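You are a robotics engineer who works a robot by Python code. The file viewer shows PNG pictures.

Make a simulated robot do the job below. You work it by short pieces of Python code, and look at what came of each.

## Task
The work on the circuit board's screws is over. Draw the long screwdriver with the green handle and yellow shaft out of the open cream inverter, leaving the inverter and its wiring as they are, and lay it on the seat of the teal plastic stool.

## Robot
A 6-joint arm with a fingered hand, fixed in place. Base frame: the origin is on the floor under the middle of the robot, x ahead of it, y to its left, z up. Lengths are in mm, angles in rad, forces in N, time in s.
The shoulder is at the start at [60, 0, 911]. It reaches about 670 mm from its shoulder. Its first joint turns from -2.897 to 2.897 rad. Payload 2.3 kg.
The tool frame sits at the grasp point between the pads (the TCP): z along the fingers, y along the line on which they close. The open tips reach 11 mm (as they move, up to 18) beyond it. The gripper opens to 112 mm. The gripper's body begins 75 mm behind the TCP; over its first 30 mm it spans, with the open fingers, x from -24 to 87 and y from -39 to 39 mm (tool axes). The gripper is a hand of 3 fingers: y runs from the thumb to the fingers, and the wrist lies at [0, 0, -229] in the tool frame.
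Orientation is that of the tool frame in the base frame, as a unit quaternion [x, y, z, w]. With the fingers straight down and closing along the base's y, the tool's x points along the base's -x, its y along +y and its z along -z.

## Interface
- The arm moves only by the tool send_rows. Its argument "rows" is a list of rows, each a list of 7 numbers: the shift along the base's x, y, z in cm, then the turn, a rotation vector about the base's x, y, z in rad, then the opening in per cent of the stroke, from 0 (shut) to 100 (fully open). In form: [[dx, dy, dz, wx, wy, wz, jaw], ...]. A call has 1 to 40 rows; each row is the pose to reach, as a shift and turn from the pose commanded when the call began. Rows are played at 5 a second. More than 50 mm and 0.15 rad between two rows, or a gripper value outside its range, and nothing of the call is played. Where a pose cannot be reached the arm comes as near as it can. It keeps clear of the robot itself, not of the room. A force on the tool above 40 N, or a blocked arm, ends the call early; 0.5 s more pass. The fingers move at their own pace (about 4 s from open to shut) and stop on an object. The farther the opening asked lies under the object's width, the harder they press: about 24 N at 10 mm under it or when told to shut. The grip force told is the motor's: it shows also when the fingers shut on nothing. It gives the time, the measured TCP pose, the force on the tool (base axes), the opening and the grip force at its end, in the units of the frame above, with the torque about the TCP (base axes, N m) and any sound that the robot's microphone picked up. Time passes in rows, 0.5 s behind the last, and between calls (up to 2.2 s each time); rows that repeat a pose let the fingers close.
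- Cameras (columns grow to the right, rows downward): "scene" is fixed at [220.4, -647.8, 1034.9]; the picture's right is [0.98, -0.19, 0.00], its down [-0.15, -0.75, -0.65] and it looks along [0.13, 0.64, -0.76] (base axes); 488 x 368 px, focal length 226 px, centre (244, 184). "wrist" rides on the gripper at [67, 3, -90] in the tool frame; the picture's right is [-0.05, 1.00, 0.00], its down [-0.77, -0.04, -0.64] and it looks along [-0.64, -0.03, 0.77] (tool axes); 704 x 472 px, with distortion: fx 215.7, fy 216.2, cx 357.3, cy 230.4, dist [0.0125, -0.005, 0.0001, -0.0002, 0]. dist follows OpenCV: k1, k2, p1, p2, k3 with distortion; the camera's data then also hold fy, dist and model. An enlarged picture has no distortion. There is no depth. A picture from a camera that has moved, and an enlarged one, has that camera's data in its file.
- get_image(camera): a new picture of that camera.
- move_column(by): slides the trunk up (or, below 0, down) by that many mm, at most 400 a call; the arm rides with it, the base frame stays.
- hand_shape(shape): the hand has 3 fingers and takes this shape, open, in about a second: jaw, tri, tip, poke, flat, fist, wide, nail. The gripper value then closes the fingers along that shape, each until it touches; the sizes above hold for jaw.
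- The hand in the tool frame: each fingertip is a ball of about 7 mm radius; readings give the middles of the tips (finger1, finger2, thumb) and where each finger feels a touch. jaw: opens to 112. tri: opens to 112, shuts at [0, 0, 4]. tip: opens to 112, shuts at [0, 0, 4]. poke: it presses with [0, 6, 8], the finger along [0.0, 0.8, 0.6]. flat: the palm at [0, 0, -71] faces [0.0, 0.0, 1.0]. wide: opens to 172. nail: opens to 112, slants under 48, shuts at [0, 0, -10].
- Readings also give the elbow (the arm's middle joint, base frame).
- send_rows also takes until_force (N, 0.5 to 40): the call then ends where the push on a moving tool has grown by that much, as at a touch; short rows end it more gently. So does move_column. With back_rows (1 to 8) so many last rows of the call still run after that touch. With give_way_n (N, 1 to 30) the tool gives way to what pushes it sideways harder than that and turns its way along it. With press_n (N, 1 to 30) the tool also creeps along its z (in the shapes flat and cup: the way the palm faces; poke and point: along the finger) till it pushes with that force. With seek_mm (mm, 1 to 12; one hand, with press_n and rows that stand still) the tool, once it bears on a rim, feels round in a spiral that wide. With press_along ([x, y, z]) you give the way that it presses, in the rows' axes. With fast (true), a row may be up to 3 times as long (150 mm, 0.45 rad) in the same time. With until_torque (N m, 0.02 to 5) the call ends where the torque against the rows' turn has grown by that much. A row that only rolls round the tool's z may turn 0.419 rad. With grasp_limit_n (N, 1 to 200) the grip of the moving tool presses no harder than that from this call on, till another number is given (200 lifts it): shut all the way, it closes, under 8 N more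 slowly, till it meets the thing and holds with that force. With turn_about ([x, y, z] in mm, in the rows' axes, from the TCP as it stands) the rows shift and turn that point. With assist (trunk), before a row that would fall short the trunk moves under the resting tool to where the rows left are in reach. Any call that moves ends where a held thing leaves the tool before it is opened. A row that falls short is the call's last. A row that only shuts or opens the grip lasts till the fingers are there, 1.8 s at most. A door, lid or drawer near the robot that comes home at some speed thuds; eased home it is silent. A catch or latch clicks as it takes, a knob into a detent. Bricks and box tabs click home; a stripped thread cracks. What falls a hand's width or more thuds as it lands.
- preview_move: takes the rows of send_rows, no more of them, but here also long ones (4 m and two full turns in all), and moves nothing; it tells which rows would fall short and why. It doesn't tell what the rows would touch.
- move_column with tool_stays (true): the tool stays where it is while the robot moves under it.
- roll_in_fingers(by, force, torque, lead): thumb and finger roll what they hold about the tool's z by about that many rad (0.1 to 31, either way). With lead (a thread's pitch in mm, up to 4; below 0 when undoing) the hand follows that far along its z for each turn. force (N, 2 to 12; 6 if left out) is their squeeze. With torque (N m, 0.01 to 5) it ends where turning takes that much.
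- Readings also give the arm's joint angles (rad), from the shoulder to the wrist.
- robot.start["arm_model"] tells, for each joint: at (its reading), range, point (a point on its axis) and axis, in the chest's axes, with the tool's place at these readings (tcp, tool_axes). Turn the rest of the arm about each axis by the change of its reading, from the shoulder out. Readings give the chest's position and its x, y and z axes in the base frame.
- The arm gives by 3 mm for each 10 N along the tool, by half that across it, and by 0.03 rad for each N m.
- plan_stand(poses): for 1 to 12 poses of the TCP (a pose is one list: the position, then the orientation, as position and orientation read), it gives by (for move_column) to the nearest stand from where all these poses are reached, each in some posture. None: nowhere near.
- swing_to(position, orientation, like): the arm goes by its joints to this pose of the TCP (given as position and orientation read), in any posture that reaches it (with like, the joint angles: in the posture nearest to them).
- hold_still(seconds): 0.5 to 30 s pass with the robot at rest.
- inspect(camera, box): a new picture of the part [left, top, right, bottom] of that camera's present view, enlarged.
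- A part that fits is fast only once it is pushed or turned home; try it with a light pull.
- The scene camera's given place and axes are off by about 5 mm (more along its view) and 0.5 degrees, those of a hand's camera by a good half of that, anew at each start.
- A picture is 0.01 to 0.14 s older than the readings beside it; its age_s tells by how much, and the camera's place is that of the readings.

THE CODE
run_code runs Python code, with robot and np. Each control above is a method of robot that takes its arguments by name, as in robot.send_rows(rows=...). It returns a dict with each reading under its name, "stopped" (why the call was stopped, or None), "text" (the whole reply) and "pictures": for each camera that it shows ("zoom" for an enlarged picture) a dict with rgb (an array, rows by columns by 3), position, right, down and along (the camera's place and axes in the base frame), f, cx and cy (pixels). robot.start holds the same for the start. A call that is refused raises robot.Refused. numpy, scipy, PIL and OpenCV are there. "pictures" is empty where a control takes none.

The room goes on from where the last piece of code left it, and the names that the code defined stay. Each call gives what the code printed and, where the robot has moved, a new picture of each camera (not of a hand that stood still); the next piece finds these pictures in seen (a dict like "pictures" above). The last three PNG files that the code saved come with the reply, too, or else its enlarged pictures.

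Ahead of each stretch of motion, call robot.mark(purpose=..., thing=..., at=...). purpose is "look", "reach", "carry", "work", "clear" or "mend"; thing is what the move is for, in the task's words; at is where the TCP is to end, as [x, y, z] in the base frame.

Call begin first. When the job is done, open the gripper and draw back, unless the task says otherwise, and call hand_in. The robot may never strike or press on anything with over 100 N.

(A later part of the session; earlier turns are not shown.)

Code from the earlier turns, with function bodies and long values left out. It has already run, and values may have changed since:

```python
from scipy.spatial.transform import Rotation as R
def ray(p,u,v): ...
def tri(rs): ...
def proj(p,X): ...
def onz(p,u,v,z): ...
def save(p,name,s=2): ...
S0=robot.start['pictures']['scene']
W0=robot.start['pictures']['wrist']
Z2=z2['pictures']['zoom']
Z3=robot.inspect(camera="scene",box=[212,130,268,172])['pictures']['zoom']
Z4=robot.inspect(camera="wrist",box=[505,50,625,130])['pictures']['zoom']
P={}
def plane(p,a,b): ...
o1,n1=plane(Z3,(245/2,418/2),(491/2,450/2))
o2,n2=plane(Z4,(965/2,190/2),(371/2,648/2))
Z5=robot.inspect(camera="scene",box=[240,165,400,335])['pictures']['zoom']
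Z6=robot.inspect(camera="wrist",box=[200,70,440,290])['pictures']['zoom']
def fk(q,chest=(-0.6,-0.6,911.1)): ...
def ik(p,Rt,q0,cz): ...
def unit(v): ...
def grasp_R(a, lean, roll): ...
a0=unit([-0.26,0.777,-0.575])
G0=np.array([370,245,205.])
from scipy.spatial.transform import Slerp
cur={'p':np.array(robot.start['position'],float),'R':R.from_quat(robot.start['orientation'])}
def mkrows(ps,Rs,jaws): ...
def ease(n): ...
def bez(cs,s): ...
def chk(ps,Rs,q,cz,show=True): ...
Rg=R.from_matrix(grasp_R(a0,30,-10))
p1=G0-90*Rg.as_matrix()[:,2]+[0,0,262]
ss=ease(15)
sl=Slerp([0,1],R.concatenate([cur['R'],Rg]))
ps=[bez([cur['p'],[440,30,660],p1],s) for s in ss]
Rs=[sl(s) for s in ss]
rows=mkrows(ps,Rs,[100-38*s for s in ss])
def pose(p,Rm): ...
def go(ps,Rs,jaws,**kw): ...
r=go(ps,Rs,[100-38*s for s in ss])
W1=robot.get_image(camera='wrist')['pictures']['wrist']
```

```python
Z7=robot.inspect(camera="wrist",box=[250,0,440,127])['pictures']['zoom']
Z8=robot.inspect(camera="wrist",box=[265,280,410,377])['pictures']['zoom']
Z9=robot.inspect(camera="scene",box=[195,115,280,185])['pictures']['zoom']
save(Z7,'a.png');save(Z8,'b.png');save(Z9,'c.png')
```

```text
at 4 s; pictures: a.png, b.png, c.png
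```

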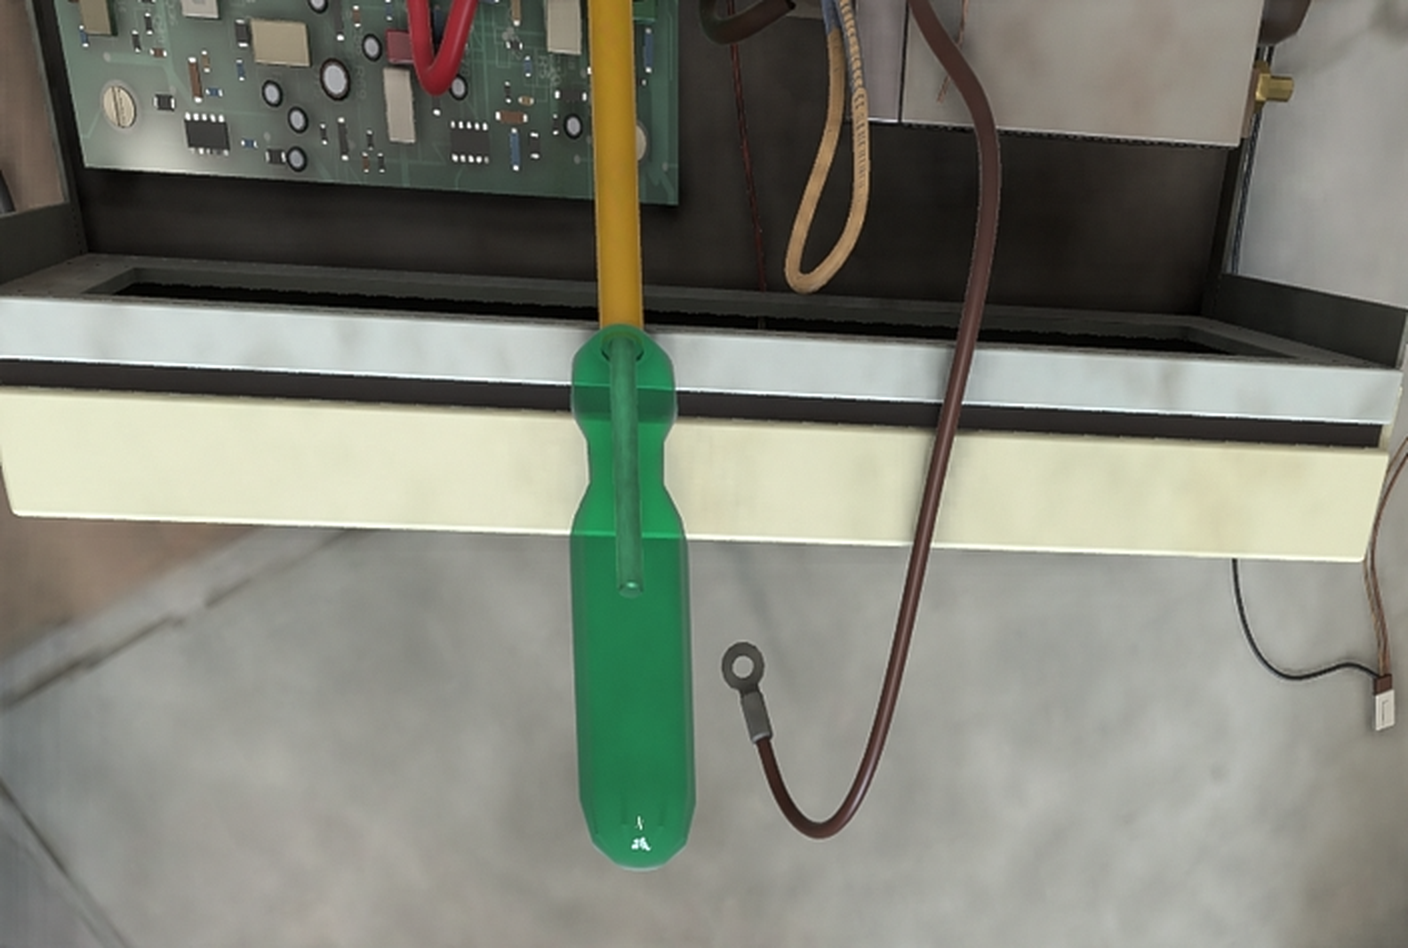

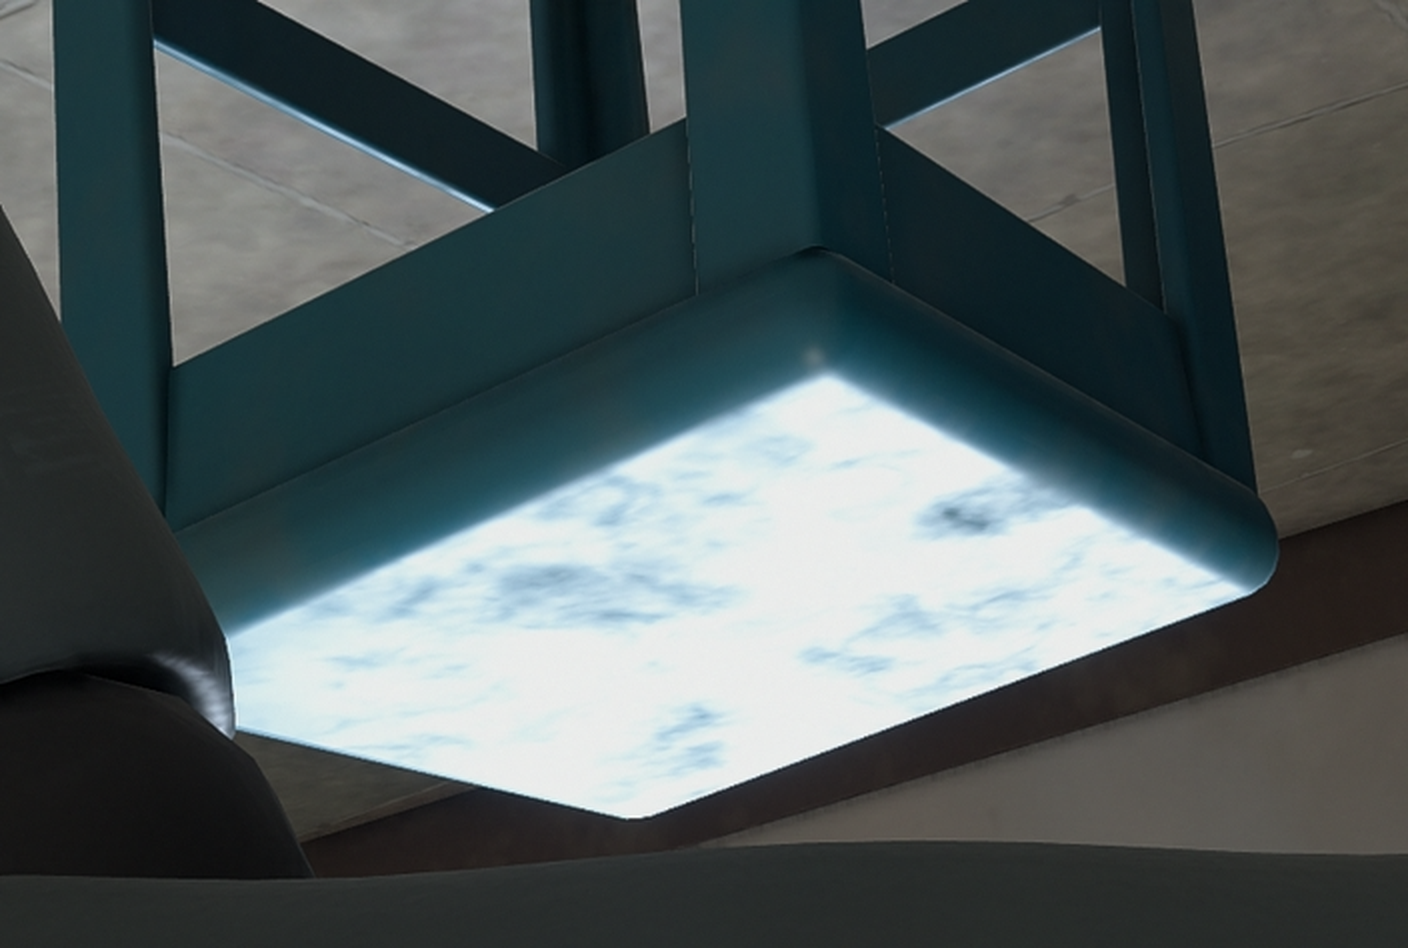

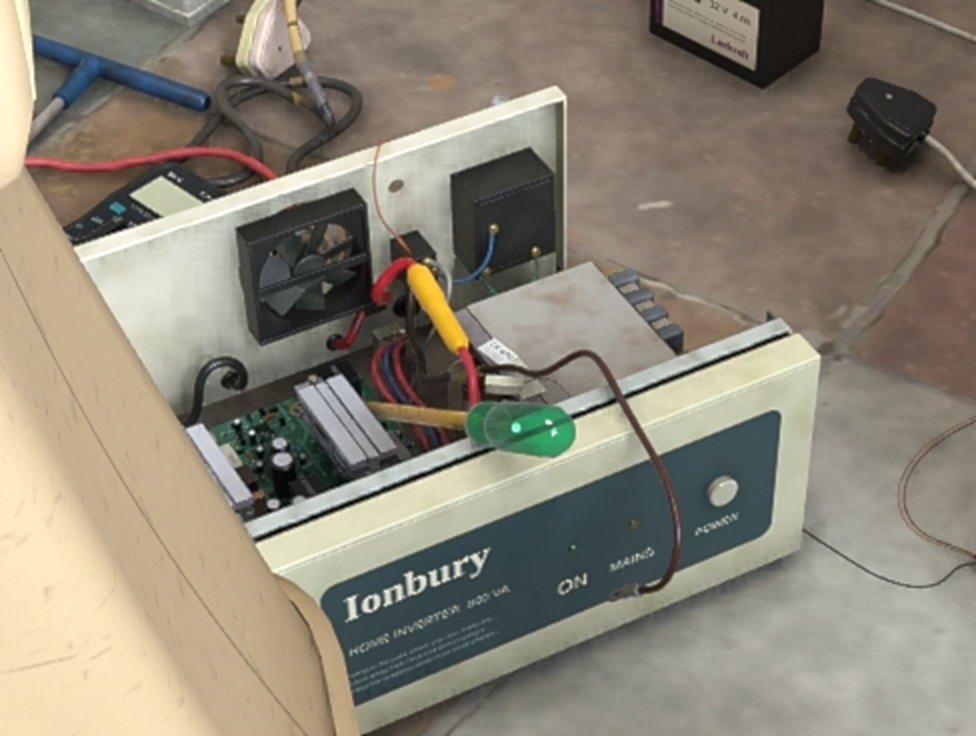

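```python
def r2(p,u,v): return ray(p,u/2,v/2)
obs={'dot':((491,450),(371,648),(630,588)),'junc':((412,439),(530,513),(621,330)),'endc':((555,462),(225,765),(638,815))}
for k,(a,b,c) in obs.items():
    X,e=tri([r2(Z4,*b),r2(Z7,*c)]);X2,e2=tri([r2(Z3,*a),r2(Z4,*b),r2(Z7,*c)]);P[k]=X;print(k,X.round(1),np.round(e,1),X2.round(1),np.round(e2,1))
o3,n3=plane(Z7,(611/2,0),(637/2,800/2))
for n in (n1,n2): print(unit(np.cross(n,n3)),np.linalg.norm(np.cross(n,n3)))
print(unit(P['junc']-P['endc']))
d=(P['dot']-Z7['position'])@Z7['along'];print('dia',118/2/Z7['f']*d,'shaft',45/2/Z7['f']*((P['junc']-Z7['position'])@Z7['along']))
print('ring',tri([ray(Z2,118,329),r2(Z7,743,665)]))
print('panel corner',tri([ray(Z2,186,467),r2(Z7,1365,560)]))
print('wire bend',tri([ray(Z2,103,362),r2(Z7,820,830)]))
print('stain',tri([r2(Z6,781,738),r2(Z8,960,517)]),tri([r2(Z5,541,135),r2(Z8,960,517)]))
print('B',tri([r2(Z6,925,615),r2(Z8,826,375)]))
print('D',tri([r2(Z5,700,495),r2(Z8,635,818)]))
for u,v in ((960,370),(940,470),(928,540),(987,150)): print(onz(Z7,u/2,v/2,165).round())
```

```text
dot [370.5 251.8 194. ] [1.3 1.3] [372.7 251.7 197.4] [5.6 4.4 1.4]
junc [354.5 293.7 165.9] [4.2 4.2] [355.9 293.4 168.9] [3.7 6.1 2.5]
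endc [384.2 213.1 220.1] [0.1 0.1] [386.  213.3 224.1] [5.4 3.3 2.6]
[-0.23711378  0.77374388 -0.58744997] 0.8635227676536247
[-0.24115158  0.78230699 -0.57431845] 0.5935331864456338
[-0.29170189  0.79338844 -0.53427034]
dia 27.28044180932234 shaft 10.077840738300349
ring (array([420.68238582, 229.64458819,  80.10505686]), [2.722291802044109, 2.7222918020441913])
panel corner (array([554.11835346, 319.27449381, 153.74635805]), [2.5449139673747267, 2.544913967374547])
wire bend (array([447.09202506, 203.71015786, 118.58955392]), [5.722970044246336, 5.722970044246193])
stain (array([ 595.86435854, -246.22645743,  418.50573078]), [0.2246677591720452, 0.22466775917205595]) (array([ 601.75514331, -249.20731941,  420.07629408]), [4.889480299846078, 4.8894802998461655])
B (array([ 522.47584876, -165.16676383,  414.54099456]), [3.092431743756039, 3.0924317437560798])
D (array([ 582.53866099, -520.34237279,  416.34203673]), [0.1479629742302074, 0.14796297423009994])
[435. 315. 165.]
[438. 296. 165.]
[442. 283. 165.]
[424. 351. 165.]
at 4 s; pictures: none, as the robot has not moved
```

```python
for u,v in ((560,682),(430,700),(650,655)):
    o,d=ray(S0,u/3,v/3)
    for y in (-175,-190,-205): print((o+d*(y-o[1])/d[1]).round(),end=' ')
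    print()
for z in (250,300,350): print(z,onz(W0,440,54,z).round(),onz(W1,251,175,z).round(),onz(W1,150,88,z).round())
```

```text
[  89. -175.  263.] [  93. -190.  287.] [  97. -205.  312.] 
[ -69. -175.  272.] [ -60. -190.  296.] [ -51. -205.  321.] 
[ 208. -175.  291.] [ 208. -190.  314.] [ 208. -205.  338.] 
250 [259. -21. 250.] [261.  61. 250.] [128. 161. 250.]
300 [258. -35. 300.] [269.  93. 300.] [152. 180. 300.]
350 [257. -50. 350.] [276. 125. 350.] [177. 200. 350.]
at 4 s; pictures: none, as the robot has not moved
```

```python
robot.mark(purpose="reach",thing="long screwdriver with the green handle",at=[371,252,196])
r=robot.move_column(by=-180);print(r['text'])
W2=robot.get_image(camera='wrist')['pictures']['wrist']
Z10=robot.inspect(camera="wrist",box=[220,0,470,168])['pictures']['zoom'];save(Z10,'a.png')
save(robot.get_image(camera='scene')['pictures']['scene'],'b.png',2)
```

```text
t: 6.6
position: [353.5, 247.3, 377.1]
orientation: [0.543, 0.836, 0.034, 0.079]
ft_force: [0.4, 0.2, -0.2]
wrist_torque: [0.0, 0.0, -0.01]
grip_width: 68.5
grasp_force: 0.1
shape: jaw
fingertips: [[9.4, 40.4, 5.0], [-10.0, 41.1, 5.2], [-0.3, -42.0, 3.9]]
joint angles: [-0.778, 1.279, 0.0, 1.337, -0.457, 0.515, 0.518]
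elbow: [221.0, 161.6, 773.4]
trunk travel left (down, up): [-86.0, 504.0]
chest position: [-0.1, 1.7, 734.1]
chest axes: [[1.0, 0.0, 0.0004], [0.0, 1.0, -0.002], [-0.0004, 0.002, 1.0]]
at 7 s; pictures: scene, wrist, a.png, b.png
```

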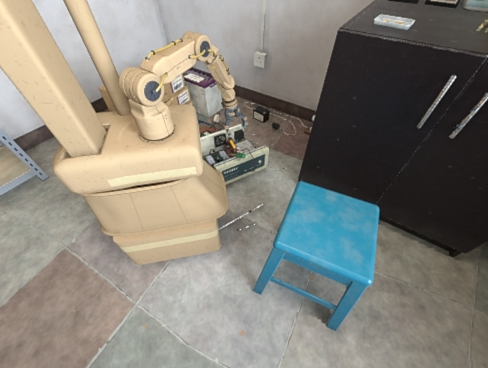

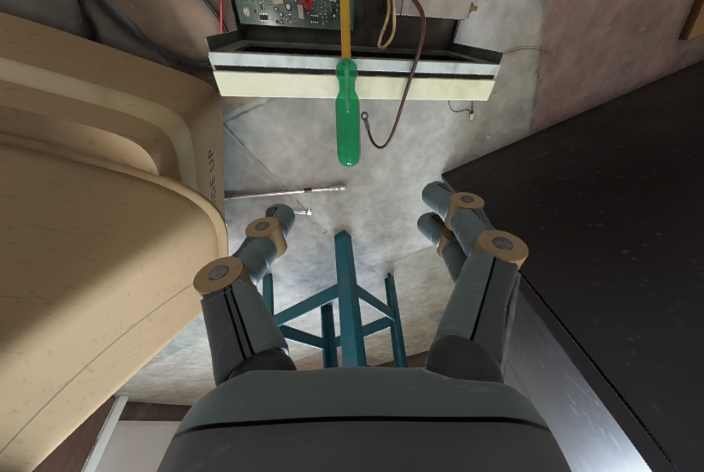

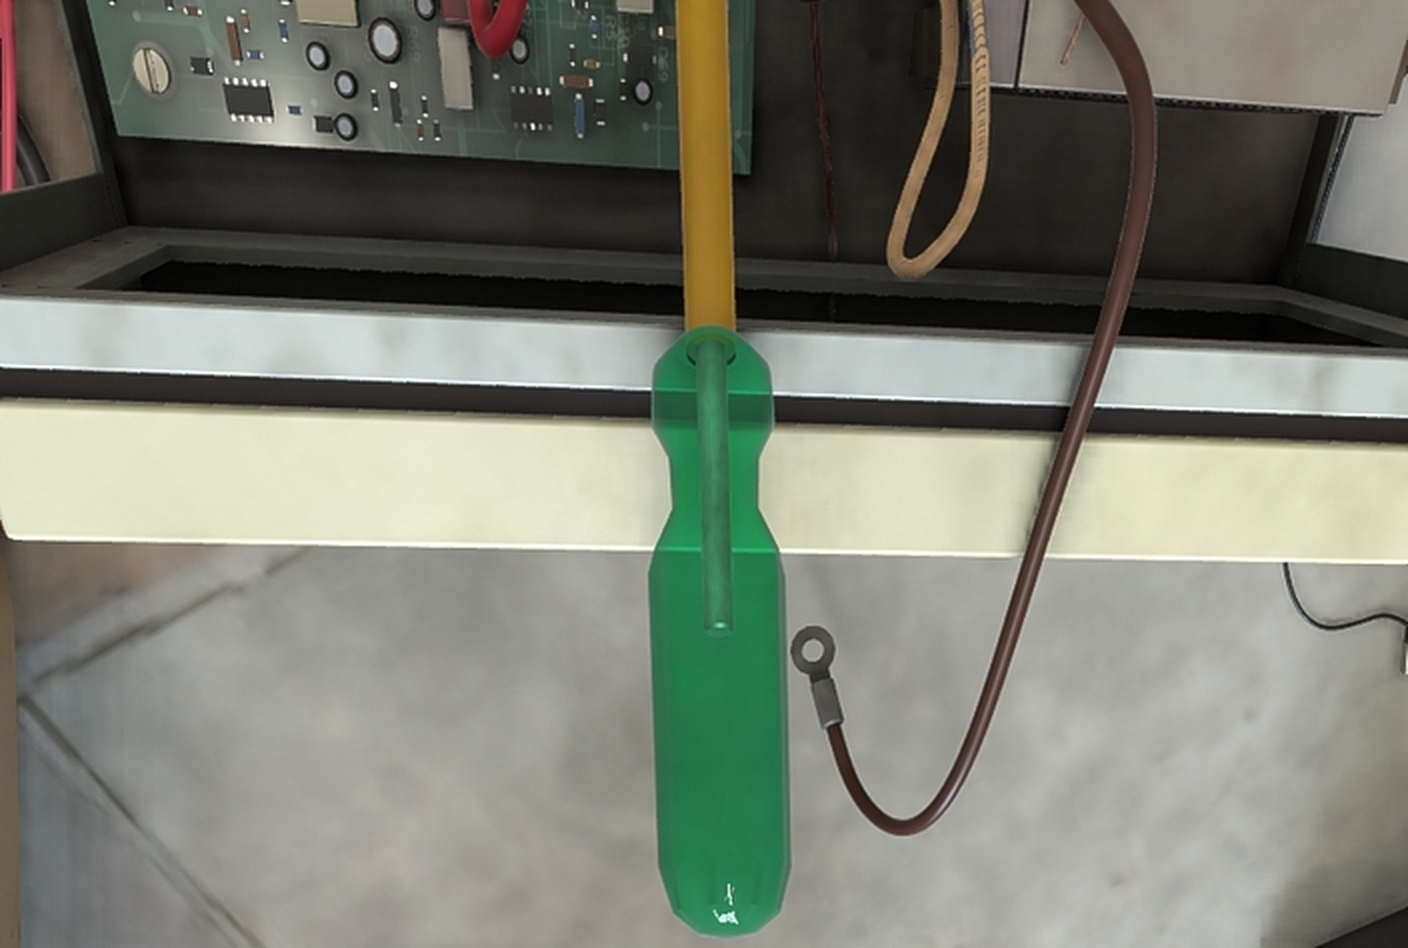

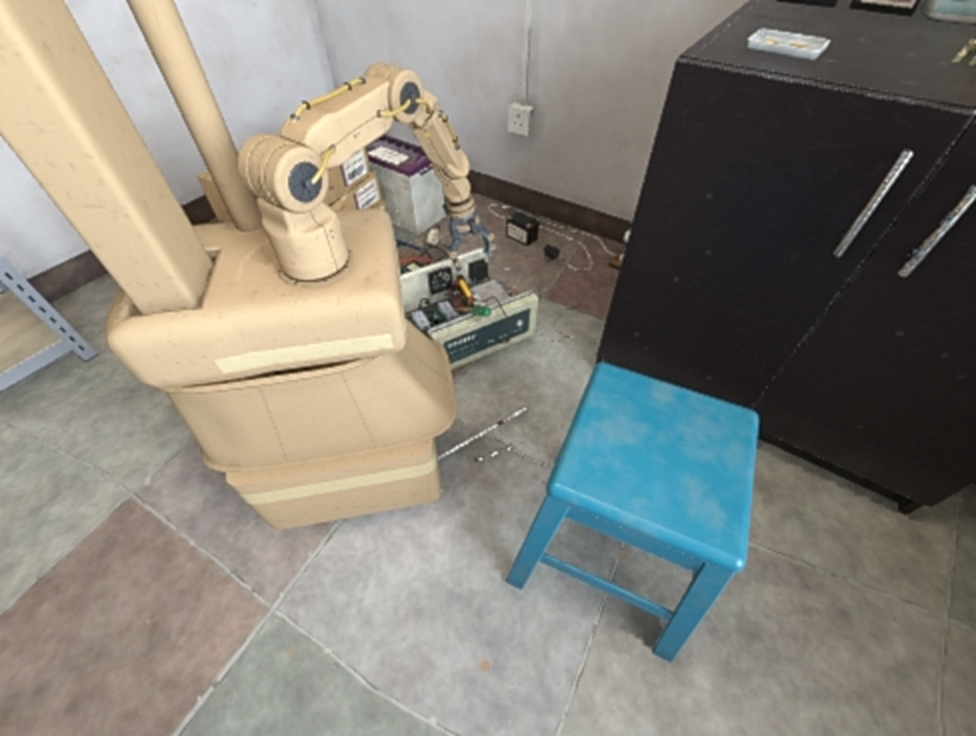

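```python
r=robot.move_column(by=-83);print(r['text'])
cur['p']=cur['p']+[0,0,-263]
W3=robot.get_image(camera='wrist')['pictures']['wrist']
Z11=robot.inspect(camera="wrist",box=[185,0,545,242])['pictures']['zoom'];save(Z11,'a.png')
Z12=robot.inspect(camera="scene",box=[195,110,280,180])['pictures']['zoom'];save(Z12,'b.png')
print(cur['p'])
```

```text
t: 8.1
position: [354.3, 248.0, 295.0]
orientation: [0.543, 0.836, 0.034, 0.079]
ft_force: [1.2, 0.5, 0.3]
wrist_torque: [0.01, 0.0, 0.0]
grip_width: 68.5
grasp_force: 0.0
shape: jaw
fingertips: [[9.4, 40.4, 5.0], [-10.0, 41.1, 5.2], [-0.3, -42.0, 3.9]]
joint angles: [-0.78, 1.278, 0.0, 1.335, -0.457, 0.518, 0.517]
elbow: [220.9, 161.0, 686.6]
trunk travel left (down, up): [-3.0, 587.0]
chest position: [0.3, 2.2, 650.8]
chest axes: [[1.0, 0.0, 0.0004], [0.0, 1.0, -0.002], [-0.0004, 0.002, 1.0]]
[354.8617422  247.58826551 292.67995282]
at 8 s; pictures: scene, wrist, a.png, b.png
```

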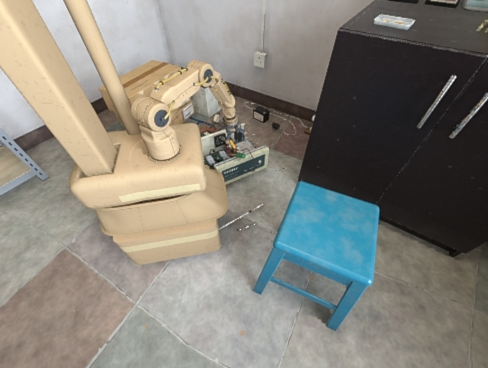

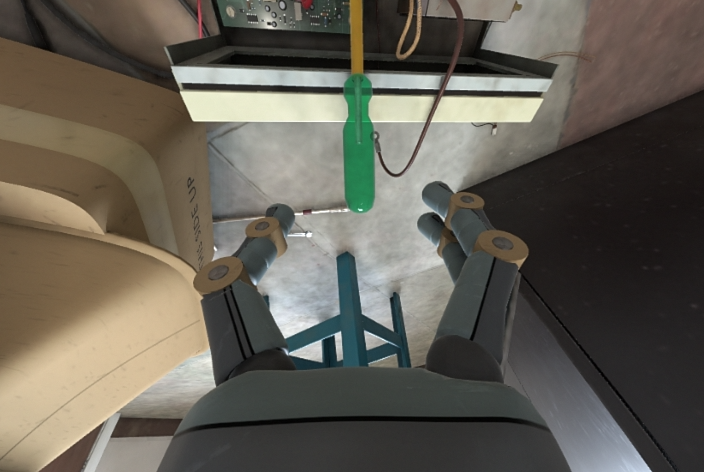

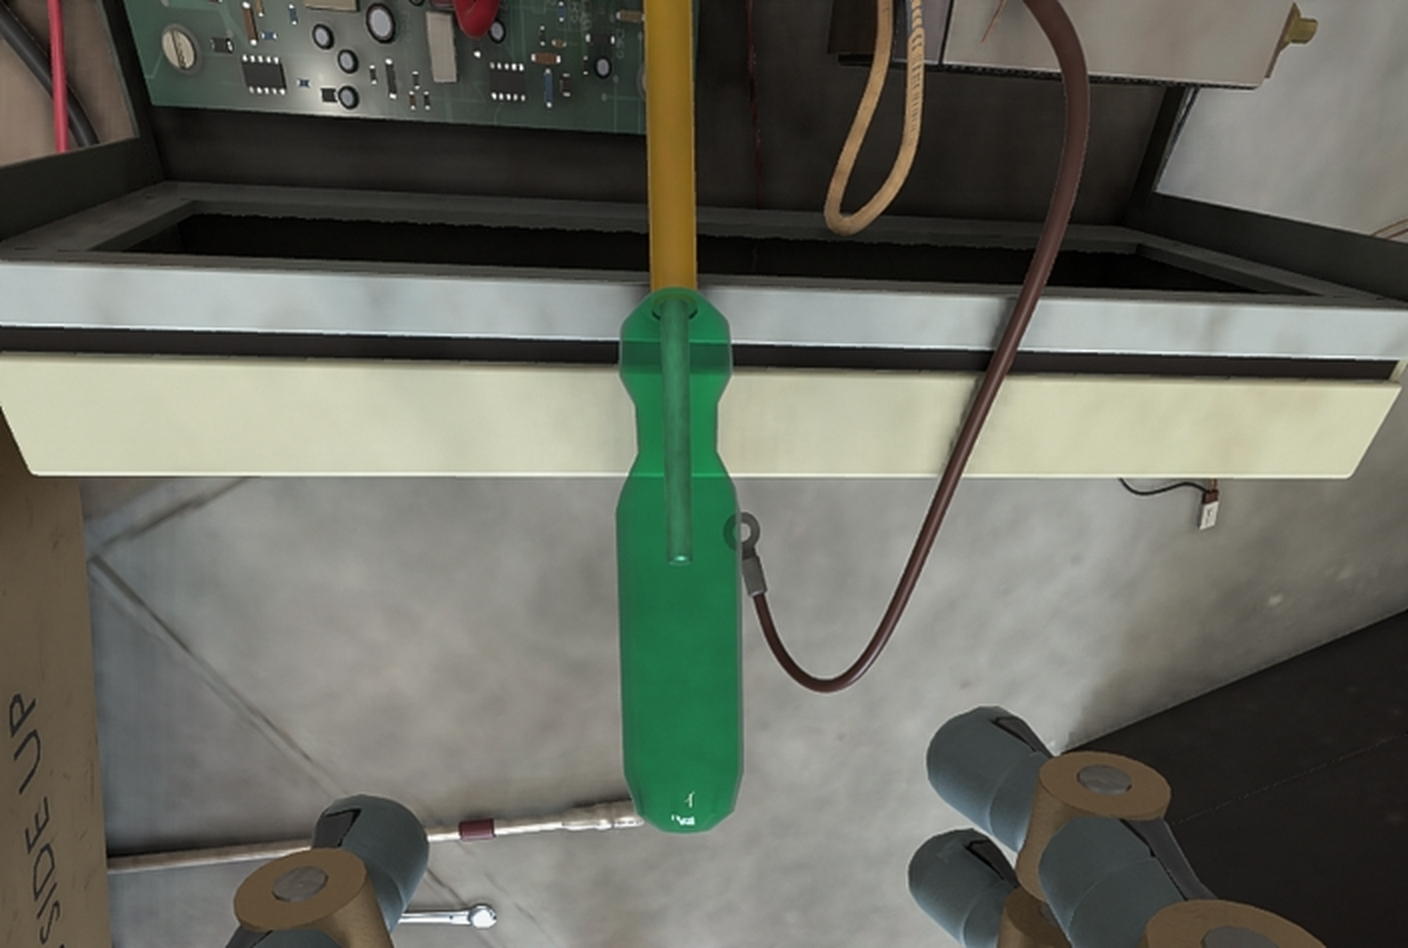

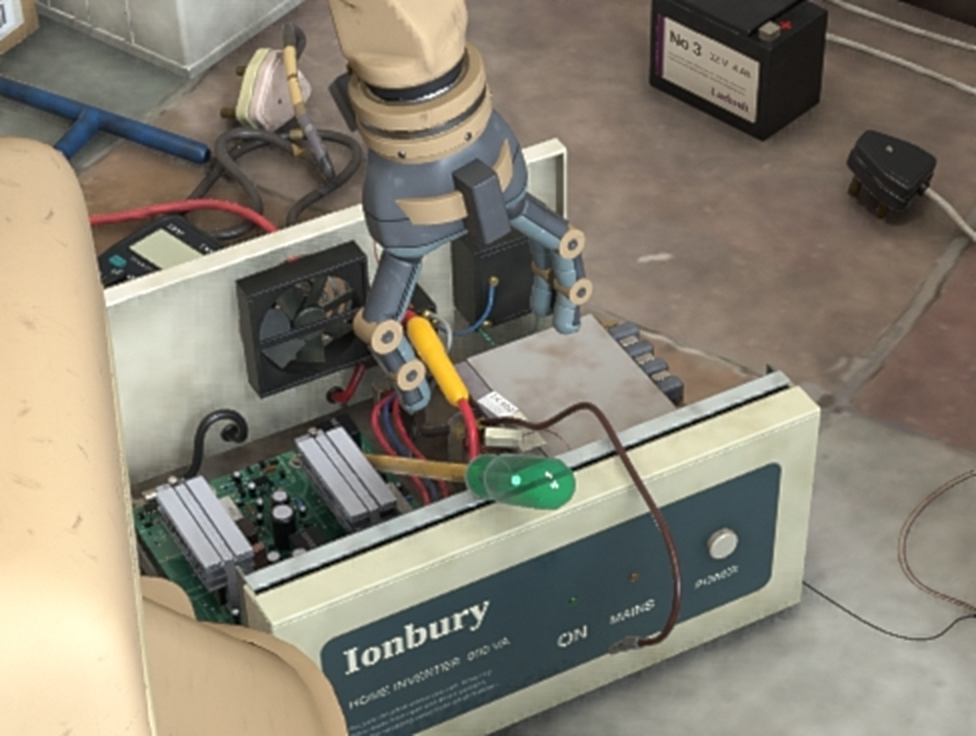

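```python
X,e=tri([r2(Z4,371,648),r2(Z7,630,588),r2(Z10,719,626),r2(Z11,680,558),r2(Z11,680,558)]);print('dot',X.round(1),np.round(e,1));P['dot']=X
print(tri([r2(Z3,491,450),r2(Z11,680,558)]))
o4,n4=plane(Z11,(668/2,0),(683/2,780/2))
for n in (n1,n2): print(unit(np.cross(n,n4)))
# depth from apparent width
def w(Z,px,X): return px/2/Z['f']*((X-Z['position'])@Z['along'])
for dz in (-8,0,8): print(dz,[round(w(Z,px,X+[0,0,dz]),2) for Z,px in((Z7,118),(Z10,135),(Z11,122))])
Rn=R.from_quat(r['orientation']);pn=np.array(r['position'])
for t in r['fingertips']:
    T=pn+Rn.apply(t);print(T.round(1),(proj(Z11,T)*2).round(),(proj(Z12,T)*2).round())
print('dot in scene',proj(Z12,X)*2)
a1=unit(np.cross(n2,n4));a1*=np.sign(a1[1])
def along(Z,u,v,X=X,a=a1):
    o,d=r2(Z,u,v);s=np.linalg.lstsq(np.c_[a,-d],o-X,rcond=None)[0];return round(s[0],1)
print('junc',along(Z11,674,305),'neck',along(Z11,677,405),along(Z11,678,450),'body',along(Z11,679,512),along(Z11,683,775),'end',along(Z11,683,830))
print('last seen',along(Z4,990,175),along(Z3,245,418), 'tip if z=20',(20-X[2])/a1[2])
```

```text
dot [370.8 251.7 194.7] [1.7 1.  0.9 0.8 0.8]
(array([374.41407161, 252.55286232, 198.05285445]), [3.716145514620351, 3.716145514620349])
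[-0.23734018  0.77373837 -0.58736579]
[-0.24366335  0.78303219 -0.57226633]
-8 [np.float64(27.67), np.float64(27.65), np.float64(27.67)]
0 [np.float64(27.25), np.float64(27.03), np.float64(26.86)]
8 [np.float64(26.84), np.float64(26.4), np.float64(26.05)]
[387.8 272.9 294.9] [976. 759.] [526. 306.]
[396.2 255.5 296.7] [956. 877.] [549. 323.]
[317.2 230.4 285.2] [362. 849.] [398. 395.]
dot in scene [503.00888026 490.02037046]
junc 50.1 neck 30.7 21.7 body 9.1 -47.7 end -60.4
last seen 268.0 220.2 tip if z=20 305.28064937094666
at 8 s; pictures: none, as the robot has not moved
```

```python
a1=unit([-0.241,0.779,-0.579])
N=P['dot']+26*a1
LEAN,ROLL=25,-15
Rg=R.from_matrix(grasp_R(a1,LEAN,ROLL));zt=Rg.as_matrix()[:,2]
G=N-3.5*zt;print(N,G,np.linalg.norm(G-229*zt-[60,2,651]))
ss=ease(9);sl=Slerp([0,1],R.concatenate([cur['R'],Rg]))
ps=[bez([cur['p'],G-55*zt,G],s) for s in ss];Rs=[sl(min(1,s*1.4)) for s in ss];js=[62-17*min(1,s*1.5) for s in ss]
q=chk(ps,Rs,r['joint angles'],651)
print(robot.preview_move(rows=mkrows(ps,Rs,js))['text'])
for hd,T,roll in ((9,[468,-355,432],-14),(9,[468,-355,432],-18),(5,[470,-342,432],-14),(3,[470,-338,432],-12)):
    a=[np.cos(np.radians(hd)),np.sin(np.radians(hd)),-0.035];Rt=grasp_R(a,LEAN,roll);w_=np.array(T)-229*Rt[:,2]
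    qq,e=ik(np.array(T),Rt,[0.6,1.2,0,0.8,0,0.7,0.1],651);print(hd,roll,round(np.linalg.norm(w_-[60,0,651])),qq.round(2),round(e,1))
```

```text
[364.48584656 271.95256897 179.6490644 ] [363.53369925 272.2524099  183.0036897 ] 451.63701962795585
[354. 252. 284.] [-0.8   1.33  0.    1.27 -0.49  0.53  0.55] 0.0
[353. 257. 273.] [-0.82  1.39  0.    1.2  -0.53  0.55  0.6 ] 0.0
[353. 262. 259.] [-0.84  1.46  0.    1.12 -0.57  0.57  0.64] 0.0
[353. 267. 244.] [-0.86  1.55  0.    1.01 -0.61  0.61  0.67] 0.0
[355. 270. 229.] [-0.88  1.64  0.    0.88 -0.64  0.66  0.67] 0.0
[357. 272. 215.] [-0.89  1.75  0.    0.71 -0.66  0.72  0.65] 0.0
[359. 273. 201.] [-0.89  1.89  0.    0.47 -0.64  0.83  0.55] 0.0
[361. 273. 191.] [-0.88  2.01  0.    0.27 -0.62  0.9   0.48] 3.5
[364. 272. 183.] [-0.88  2.03  0.    0.27 -0.62  0.87  0.49] 7.3
would fall short: row 8, 9 (row 8: the arm would meet the robot's body; short by 4.0 mm and 0.0 rad; no clear posture reaches the last pose from here; it does with the tool turned by [0.227, -0.087, 0.07] rad about the base axes; with assist the robot looks for a place from which the rows are in reach)
fingertips at the last pose, as now bent (base frame): [[397.0, 298.0, 186.0], [404.0, 280.0, 190.0], [327.0, 253.0, 172.0]]
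9 -14 446 [ 0.8   1.47  0.    0.27 -0.08  1.15  0.16] 1.2
9 -18 435 [0.78 1.28 0.   0.69 0.02 0.82 0.21] 0.0
5 -14 436 [ 0.76  1.28  0.    0.67 -0.02  0.88  0.31] 0.0
3 -12 437 [ 0.75  1.29  0.    0.64 -0.03  0.93  0.35] 0.0
at 8 s; pictures: scene, wrist
```

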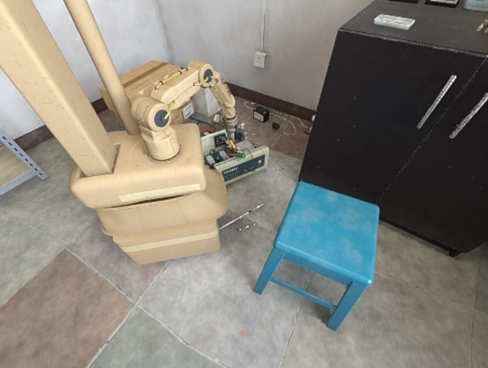

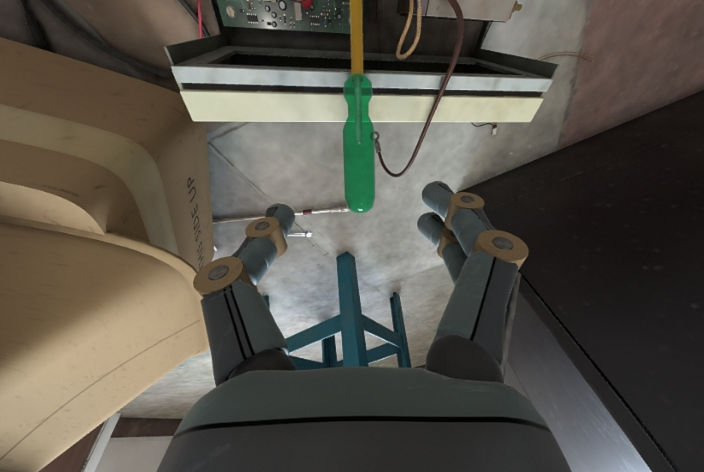

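```python
for lean,roll in ((25,-22),(25,-25),(28,-20),(28,-23),(30,-20),(32,-20)):
    Rg=R.from_matrix(grasp_R(a1,lean,roll));zt=Rg.as_matrix()[:,2];G=N-3.5*zt
    sl=Slerp([0,1],R.concatenate([cur['R'],Rg]))
    ps=[bez([cur['p'],G-55*zt,G],s) for s in ss];Rs=[sl(min(1,s*1.4)) for s in ss]
    q=chk(ps,Rs,r['joint angles'],651,False)
    print(lean,roll,round(np.linalg.norm(G-229*zt-[60,2,651])),q.round(2),(G+Rg.apply([0,-29,4])).round(),robot.preview_move(rows=mkrows(ps+[G+4*zt],Rs+[Rg],js+[40]))['text'].split('\n')[0])
```

```text
25 -22 437 [-0.91  1.91  0.    0.58 -0.82  0.62  0.81] [341. 258. 170.] every row is in reach
25 -25 431 [-0.92  1.87  0.    0.72 -1.    0.52  1.03] [342. 257. 169.] every row is in reach
28 -20 435 [-0.87  1.89  0.    0.62 -0.69  0.57  0.71] [340. 258. 171.] every row is in reach
28 -23 429 [-0.88  1.84  0.    0.75 -0.86  0.46  0.92] [341. 258. 170.] every row is in reach
30 -20 432 [-0.85  1.85  0.    0.69 -0.66  0.49  0.7 ] [340. 258. 171.] every row is in reach
32 -20 429 [-0.83  1.83  0.    0.75 -0.61  0.42  0.68] [340. 258. 171.] every row is in reach
at 8 s; pictures: scene, wrist
```

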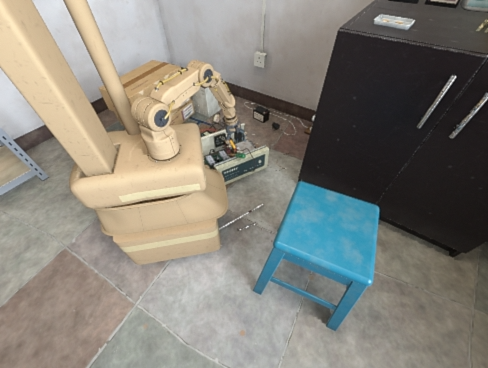

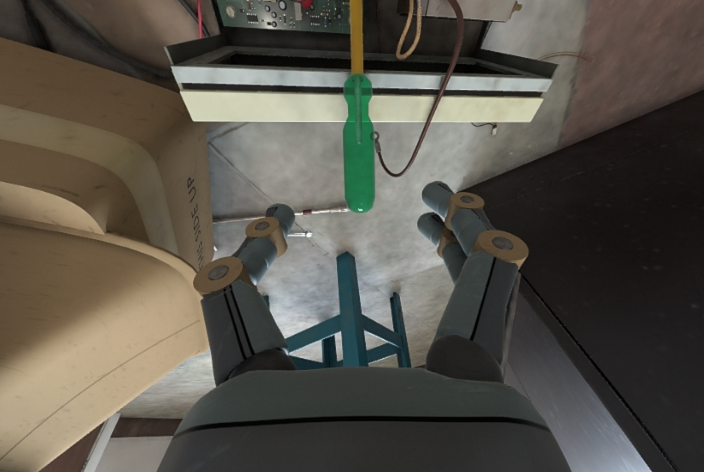

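```python
LEAN,ROLL=28,-20
cur['p']=np.array(r['position'],float)
Rg=R.from_matrix(grasp_R(a1,LEAN,ROLL));zt=Rg.as_matrix()[:,2];G=N-3.5*zt
sl=Slerp([0,1],R.concatenate([cur['R'],Rg]))
t=np.arange(1,11)/10;ss=0.2*t+0.8*(3*t*t-2*t**3)
ps=[bez([cur['p'],G-50*zt,G],s) for s in ss];Rs=[sl(min(1,s*1.4)) for s in ss];js=[62-21*min(1,s*1.3) for s in ss]
robot.mark(purpose="reach",thing="long screwdriver with the green handle",at=[float(x) for x in G])
r=go(ps,Rs,js);print(G)
Z13=robot.inspect(camera="wrist",box=[140,60,580,355])['pictures']['zoom'];save(Z13,'a.png')
Z14=robot.inspect(camera="scene",box=[205,125,275,178])['pictures']['zoom'];save(Z14,'b.png')
Rn=R.from_quat(r['orientation']);pn=np.array(r['position'])
for t_ in r['fingertips']:
    T=pn+Rn.apply(t_);print(T.round(1),(proj(Z13,T)*2).round(),(proj(Z14,T)*2).round())
print('dot',proj(Z13,P['dot'])*2,'neck',proj(Z13,N)*2,'junc',proj(Z13,P['dot']+50*a1)*2)
```

```text
t: 10.4
position: [362.8, 272.3, 182.3]
orientation: [0.51, 0.845, 0.078, 0.138]
ft_force: [0.4, 0.6, -0.5]
wrist_torque: [0.0, 0.02, -0.03]
grip_width: 46.5
grasp_force: 0.0
shape: jaw
fingertips: [[9.5, 29.5, 4.2], [-9.1, 30.5, 4.3], [-0.4, -29.6, 3.1]]
joint angles: [-0.866, 1.866, 0.0, 0.654, -0.691, 0.553, 0.712]
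elbow: [196.6, 159.8, 554.0]
joints allow a turn about the tool's z of: [2.269, -3.665]
trunk travel left (down, up): [-3.0, 587.0]
chest position: [0.2, 2.3, 650.8]
chest axes: [[1.0, 0.0, 0.0004], [0.0, 1.0, -0.0021], [-0.0004, 0.0021, 1.0]]
stopped None
[363.37518618 271.96641928 182.96813681]
[384.7 294.4 184.9] [868. 435.] [488. 382.]
[393.8 278.5 187.9] [862. 527.] [518. 399.]
[339.1 258.1 171.3] [511. 504.] [393. 482.]
dot [694.96347825 645.76060572] neck [689.0086949 498.4890931] junc [683.02357284 350.46725447]
at 10 s; pictures: scene, wrist, a.png, b.png
```

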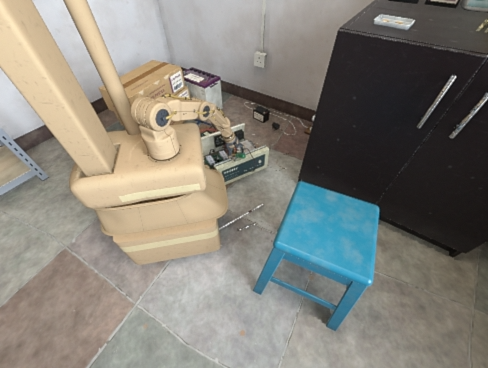

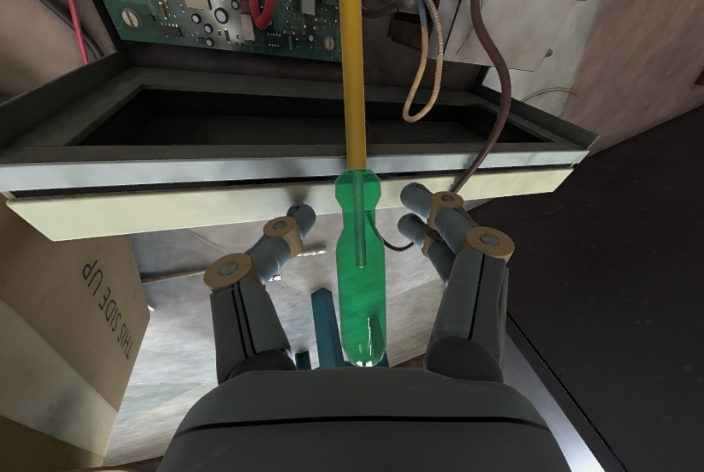

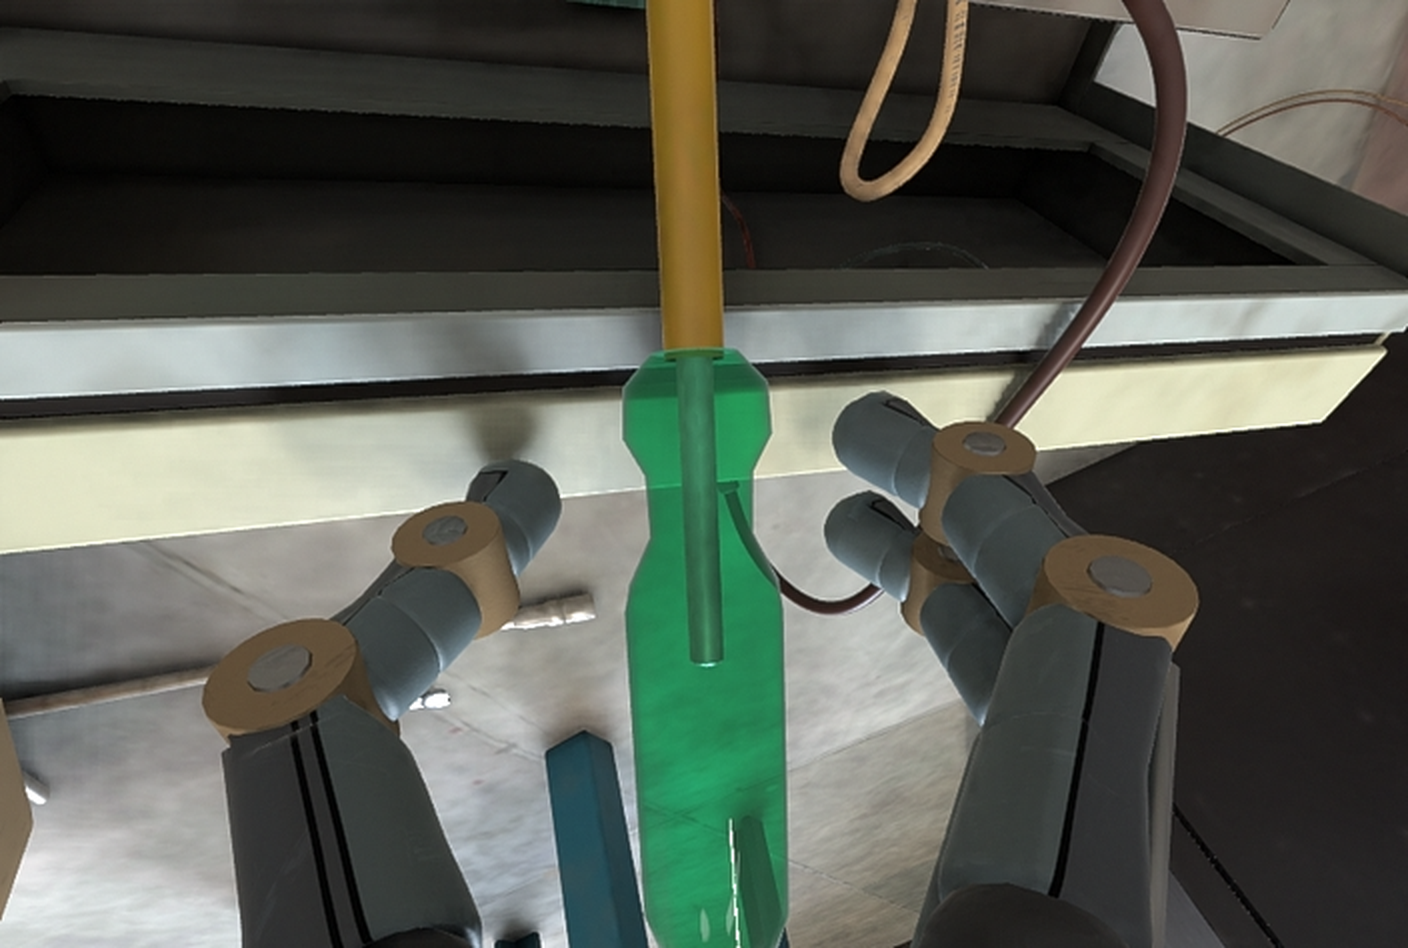

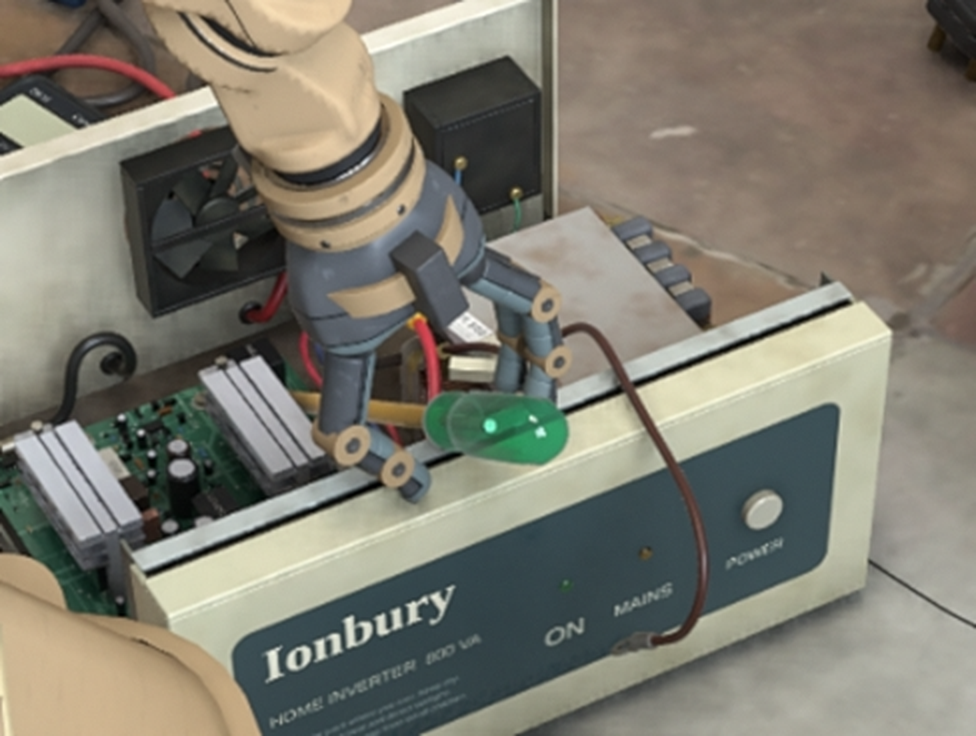

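```python
for rs in ([r2(Z13,706,659),r2(Z11,680,558)],[r2(Z13,706,659),r2(Z4,371,648)],[r2(Z13,700,658),r2(Z14,490-21,426+1)],[r2(Z13,706,659),r2(Z11,680,558),r2(Z10,719,626),r2(Z4,371,648)]):
    X,e=tri(rs);print(X.round(1),np.round(e,1),'neck in tool',Rn.inv().apply(X+26*a1-pn).round(1))
print(w(Z13,155,P['dot']+8*a1),w(Z11,121,P['dot']+8*a1),w(Z10,134,P['dot']+8*a1))
```

```text
[370.7 253.  198.6] [0.3 0.3] neck in tool [-0.1  2.1 -0.7]
[370.4 251.1 196.7] [1.9 1.9] neck in tool [-1.4  0.5  1. ]
[369.5 253.9 199.1] [0.2 0.2] neck in tool [ 1.2  1.7 -1.5]
[370.3 251.8 196.5] [1.9 0.7 0.9 2.1] neck in tool [-0.6  0.7  1.2]
26.818432256175534 26.45873453838894 26.687299361757006
at 10 s; pictures: none, as the robot has not moved
```

```python
G2=cur['p']+Rg.apply([-1.0,1.0,-1.7])
robot.mark(purpose="reach",thing="long screwdriver with the green handle",at=[float(x) for x in G2])
r=go([G2]*2,[Rg]*2,[30,0])
Z15=robot.inspect(camera="wrist",box=[140,60,580,355])['pictures']['zoom'];save(Z15,'a.png')
Z16=robot.inspect(camera="scene",box=[205,125,275,178])['pictures']['zoom'];save(Z16,'b.png')
```

```text
t: 12.7
position: [364.0, 271.2, 183.5]
orientation: [0.511, 0.845, 0.08, 0.137]
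ft_force: [0.2, -0.1, 0.5]
wrist_torque: [0.02, 0.02, -0.03]
grip_width: 14.9
grasp_force: 21.5
shape: jaw
fingertips: [[9.8, 13.6, 3.8], [-9.9, 9.9, 2.6], [0.2, -12.3, 1.9]]
touch: [[10.4, 9.8, 2.5], [-11.6, 7.0, -0.4], [0.9, -7.9, 1.2]]
joint angles: [-0.862, 1.857, 0.0, 0.67, -0.695, 0.543, 0.721]
elbow: [196.3, 157.7, 555.1]
joints allow a turn about the tool's z of: [2.269, -3.665]
trunk travel left (down, up): [-3.0, 587.0]
chest position: [0.2, 2.3, 650.8]
chest axes: [[1.0, 0.0, 0.0004], [0.0, 1.0, -0.0021], [-0.0004, 0.0021, 1.0]]
stopped None
at 13 s; pictures: scene, wrist, a.png, b.png
```

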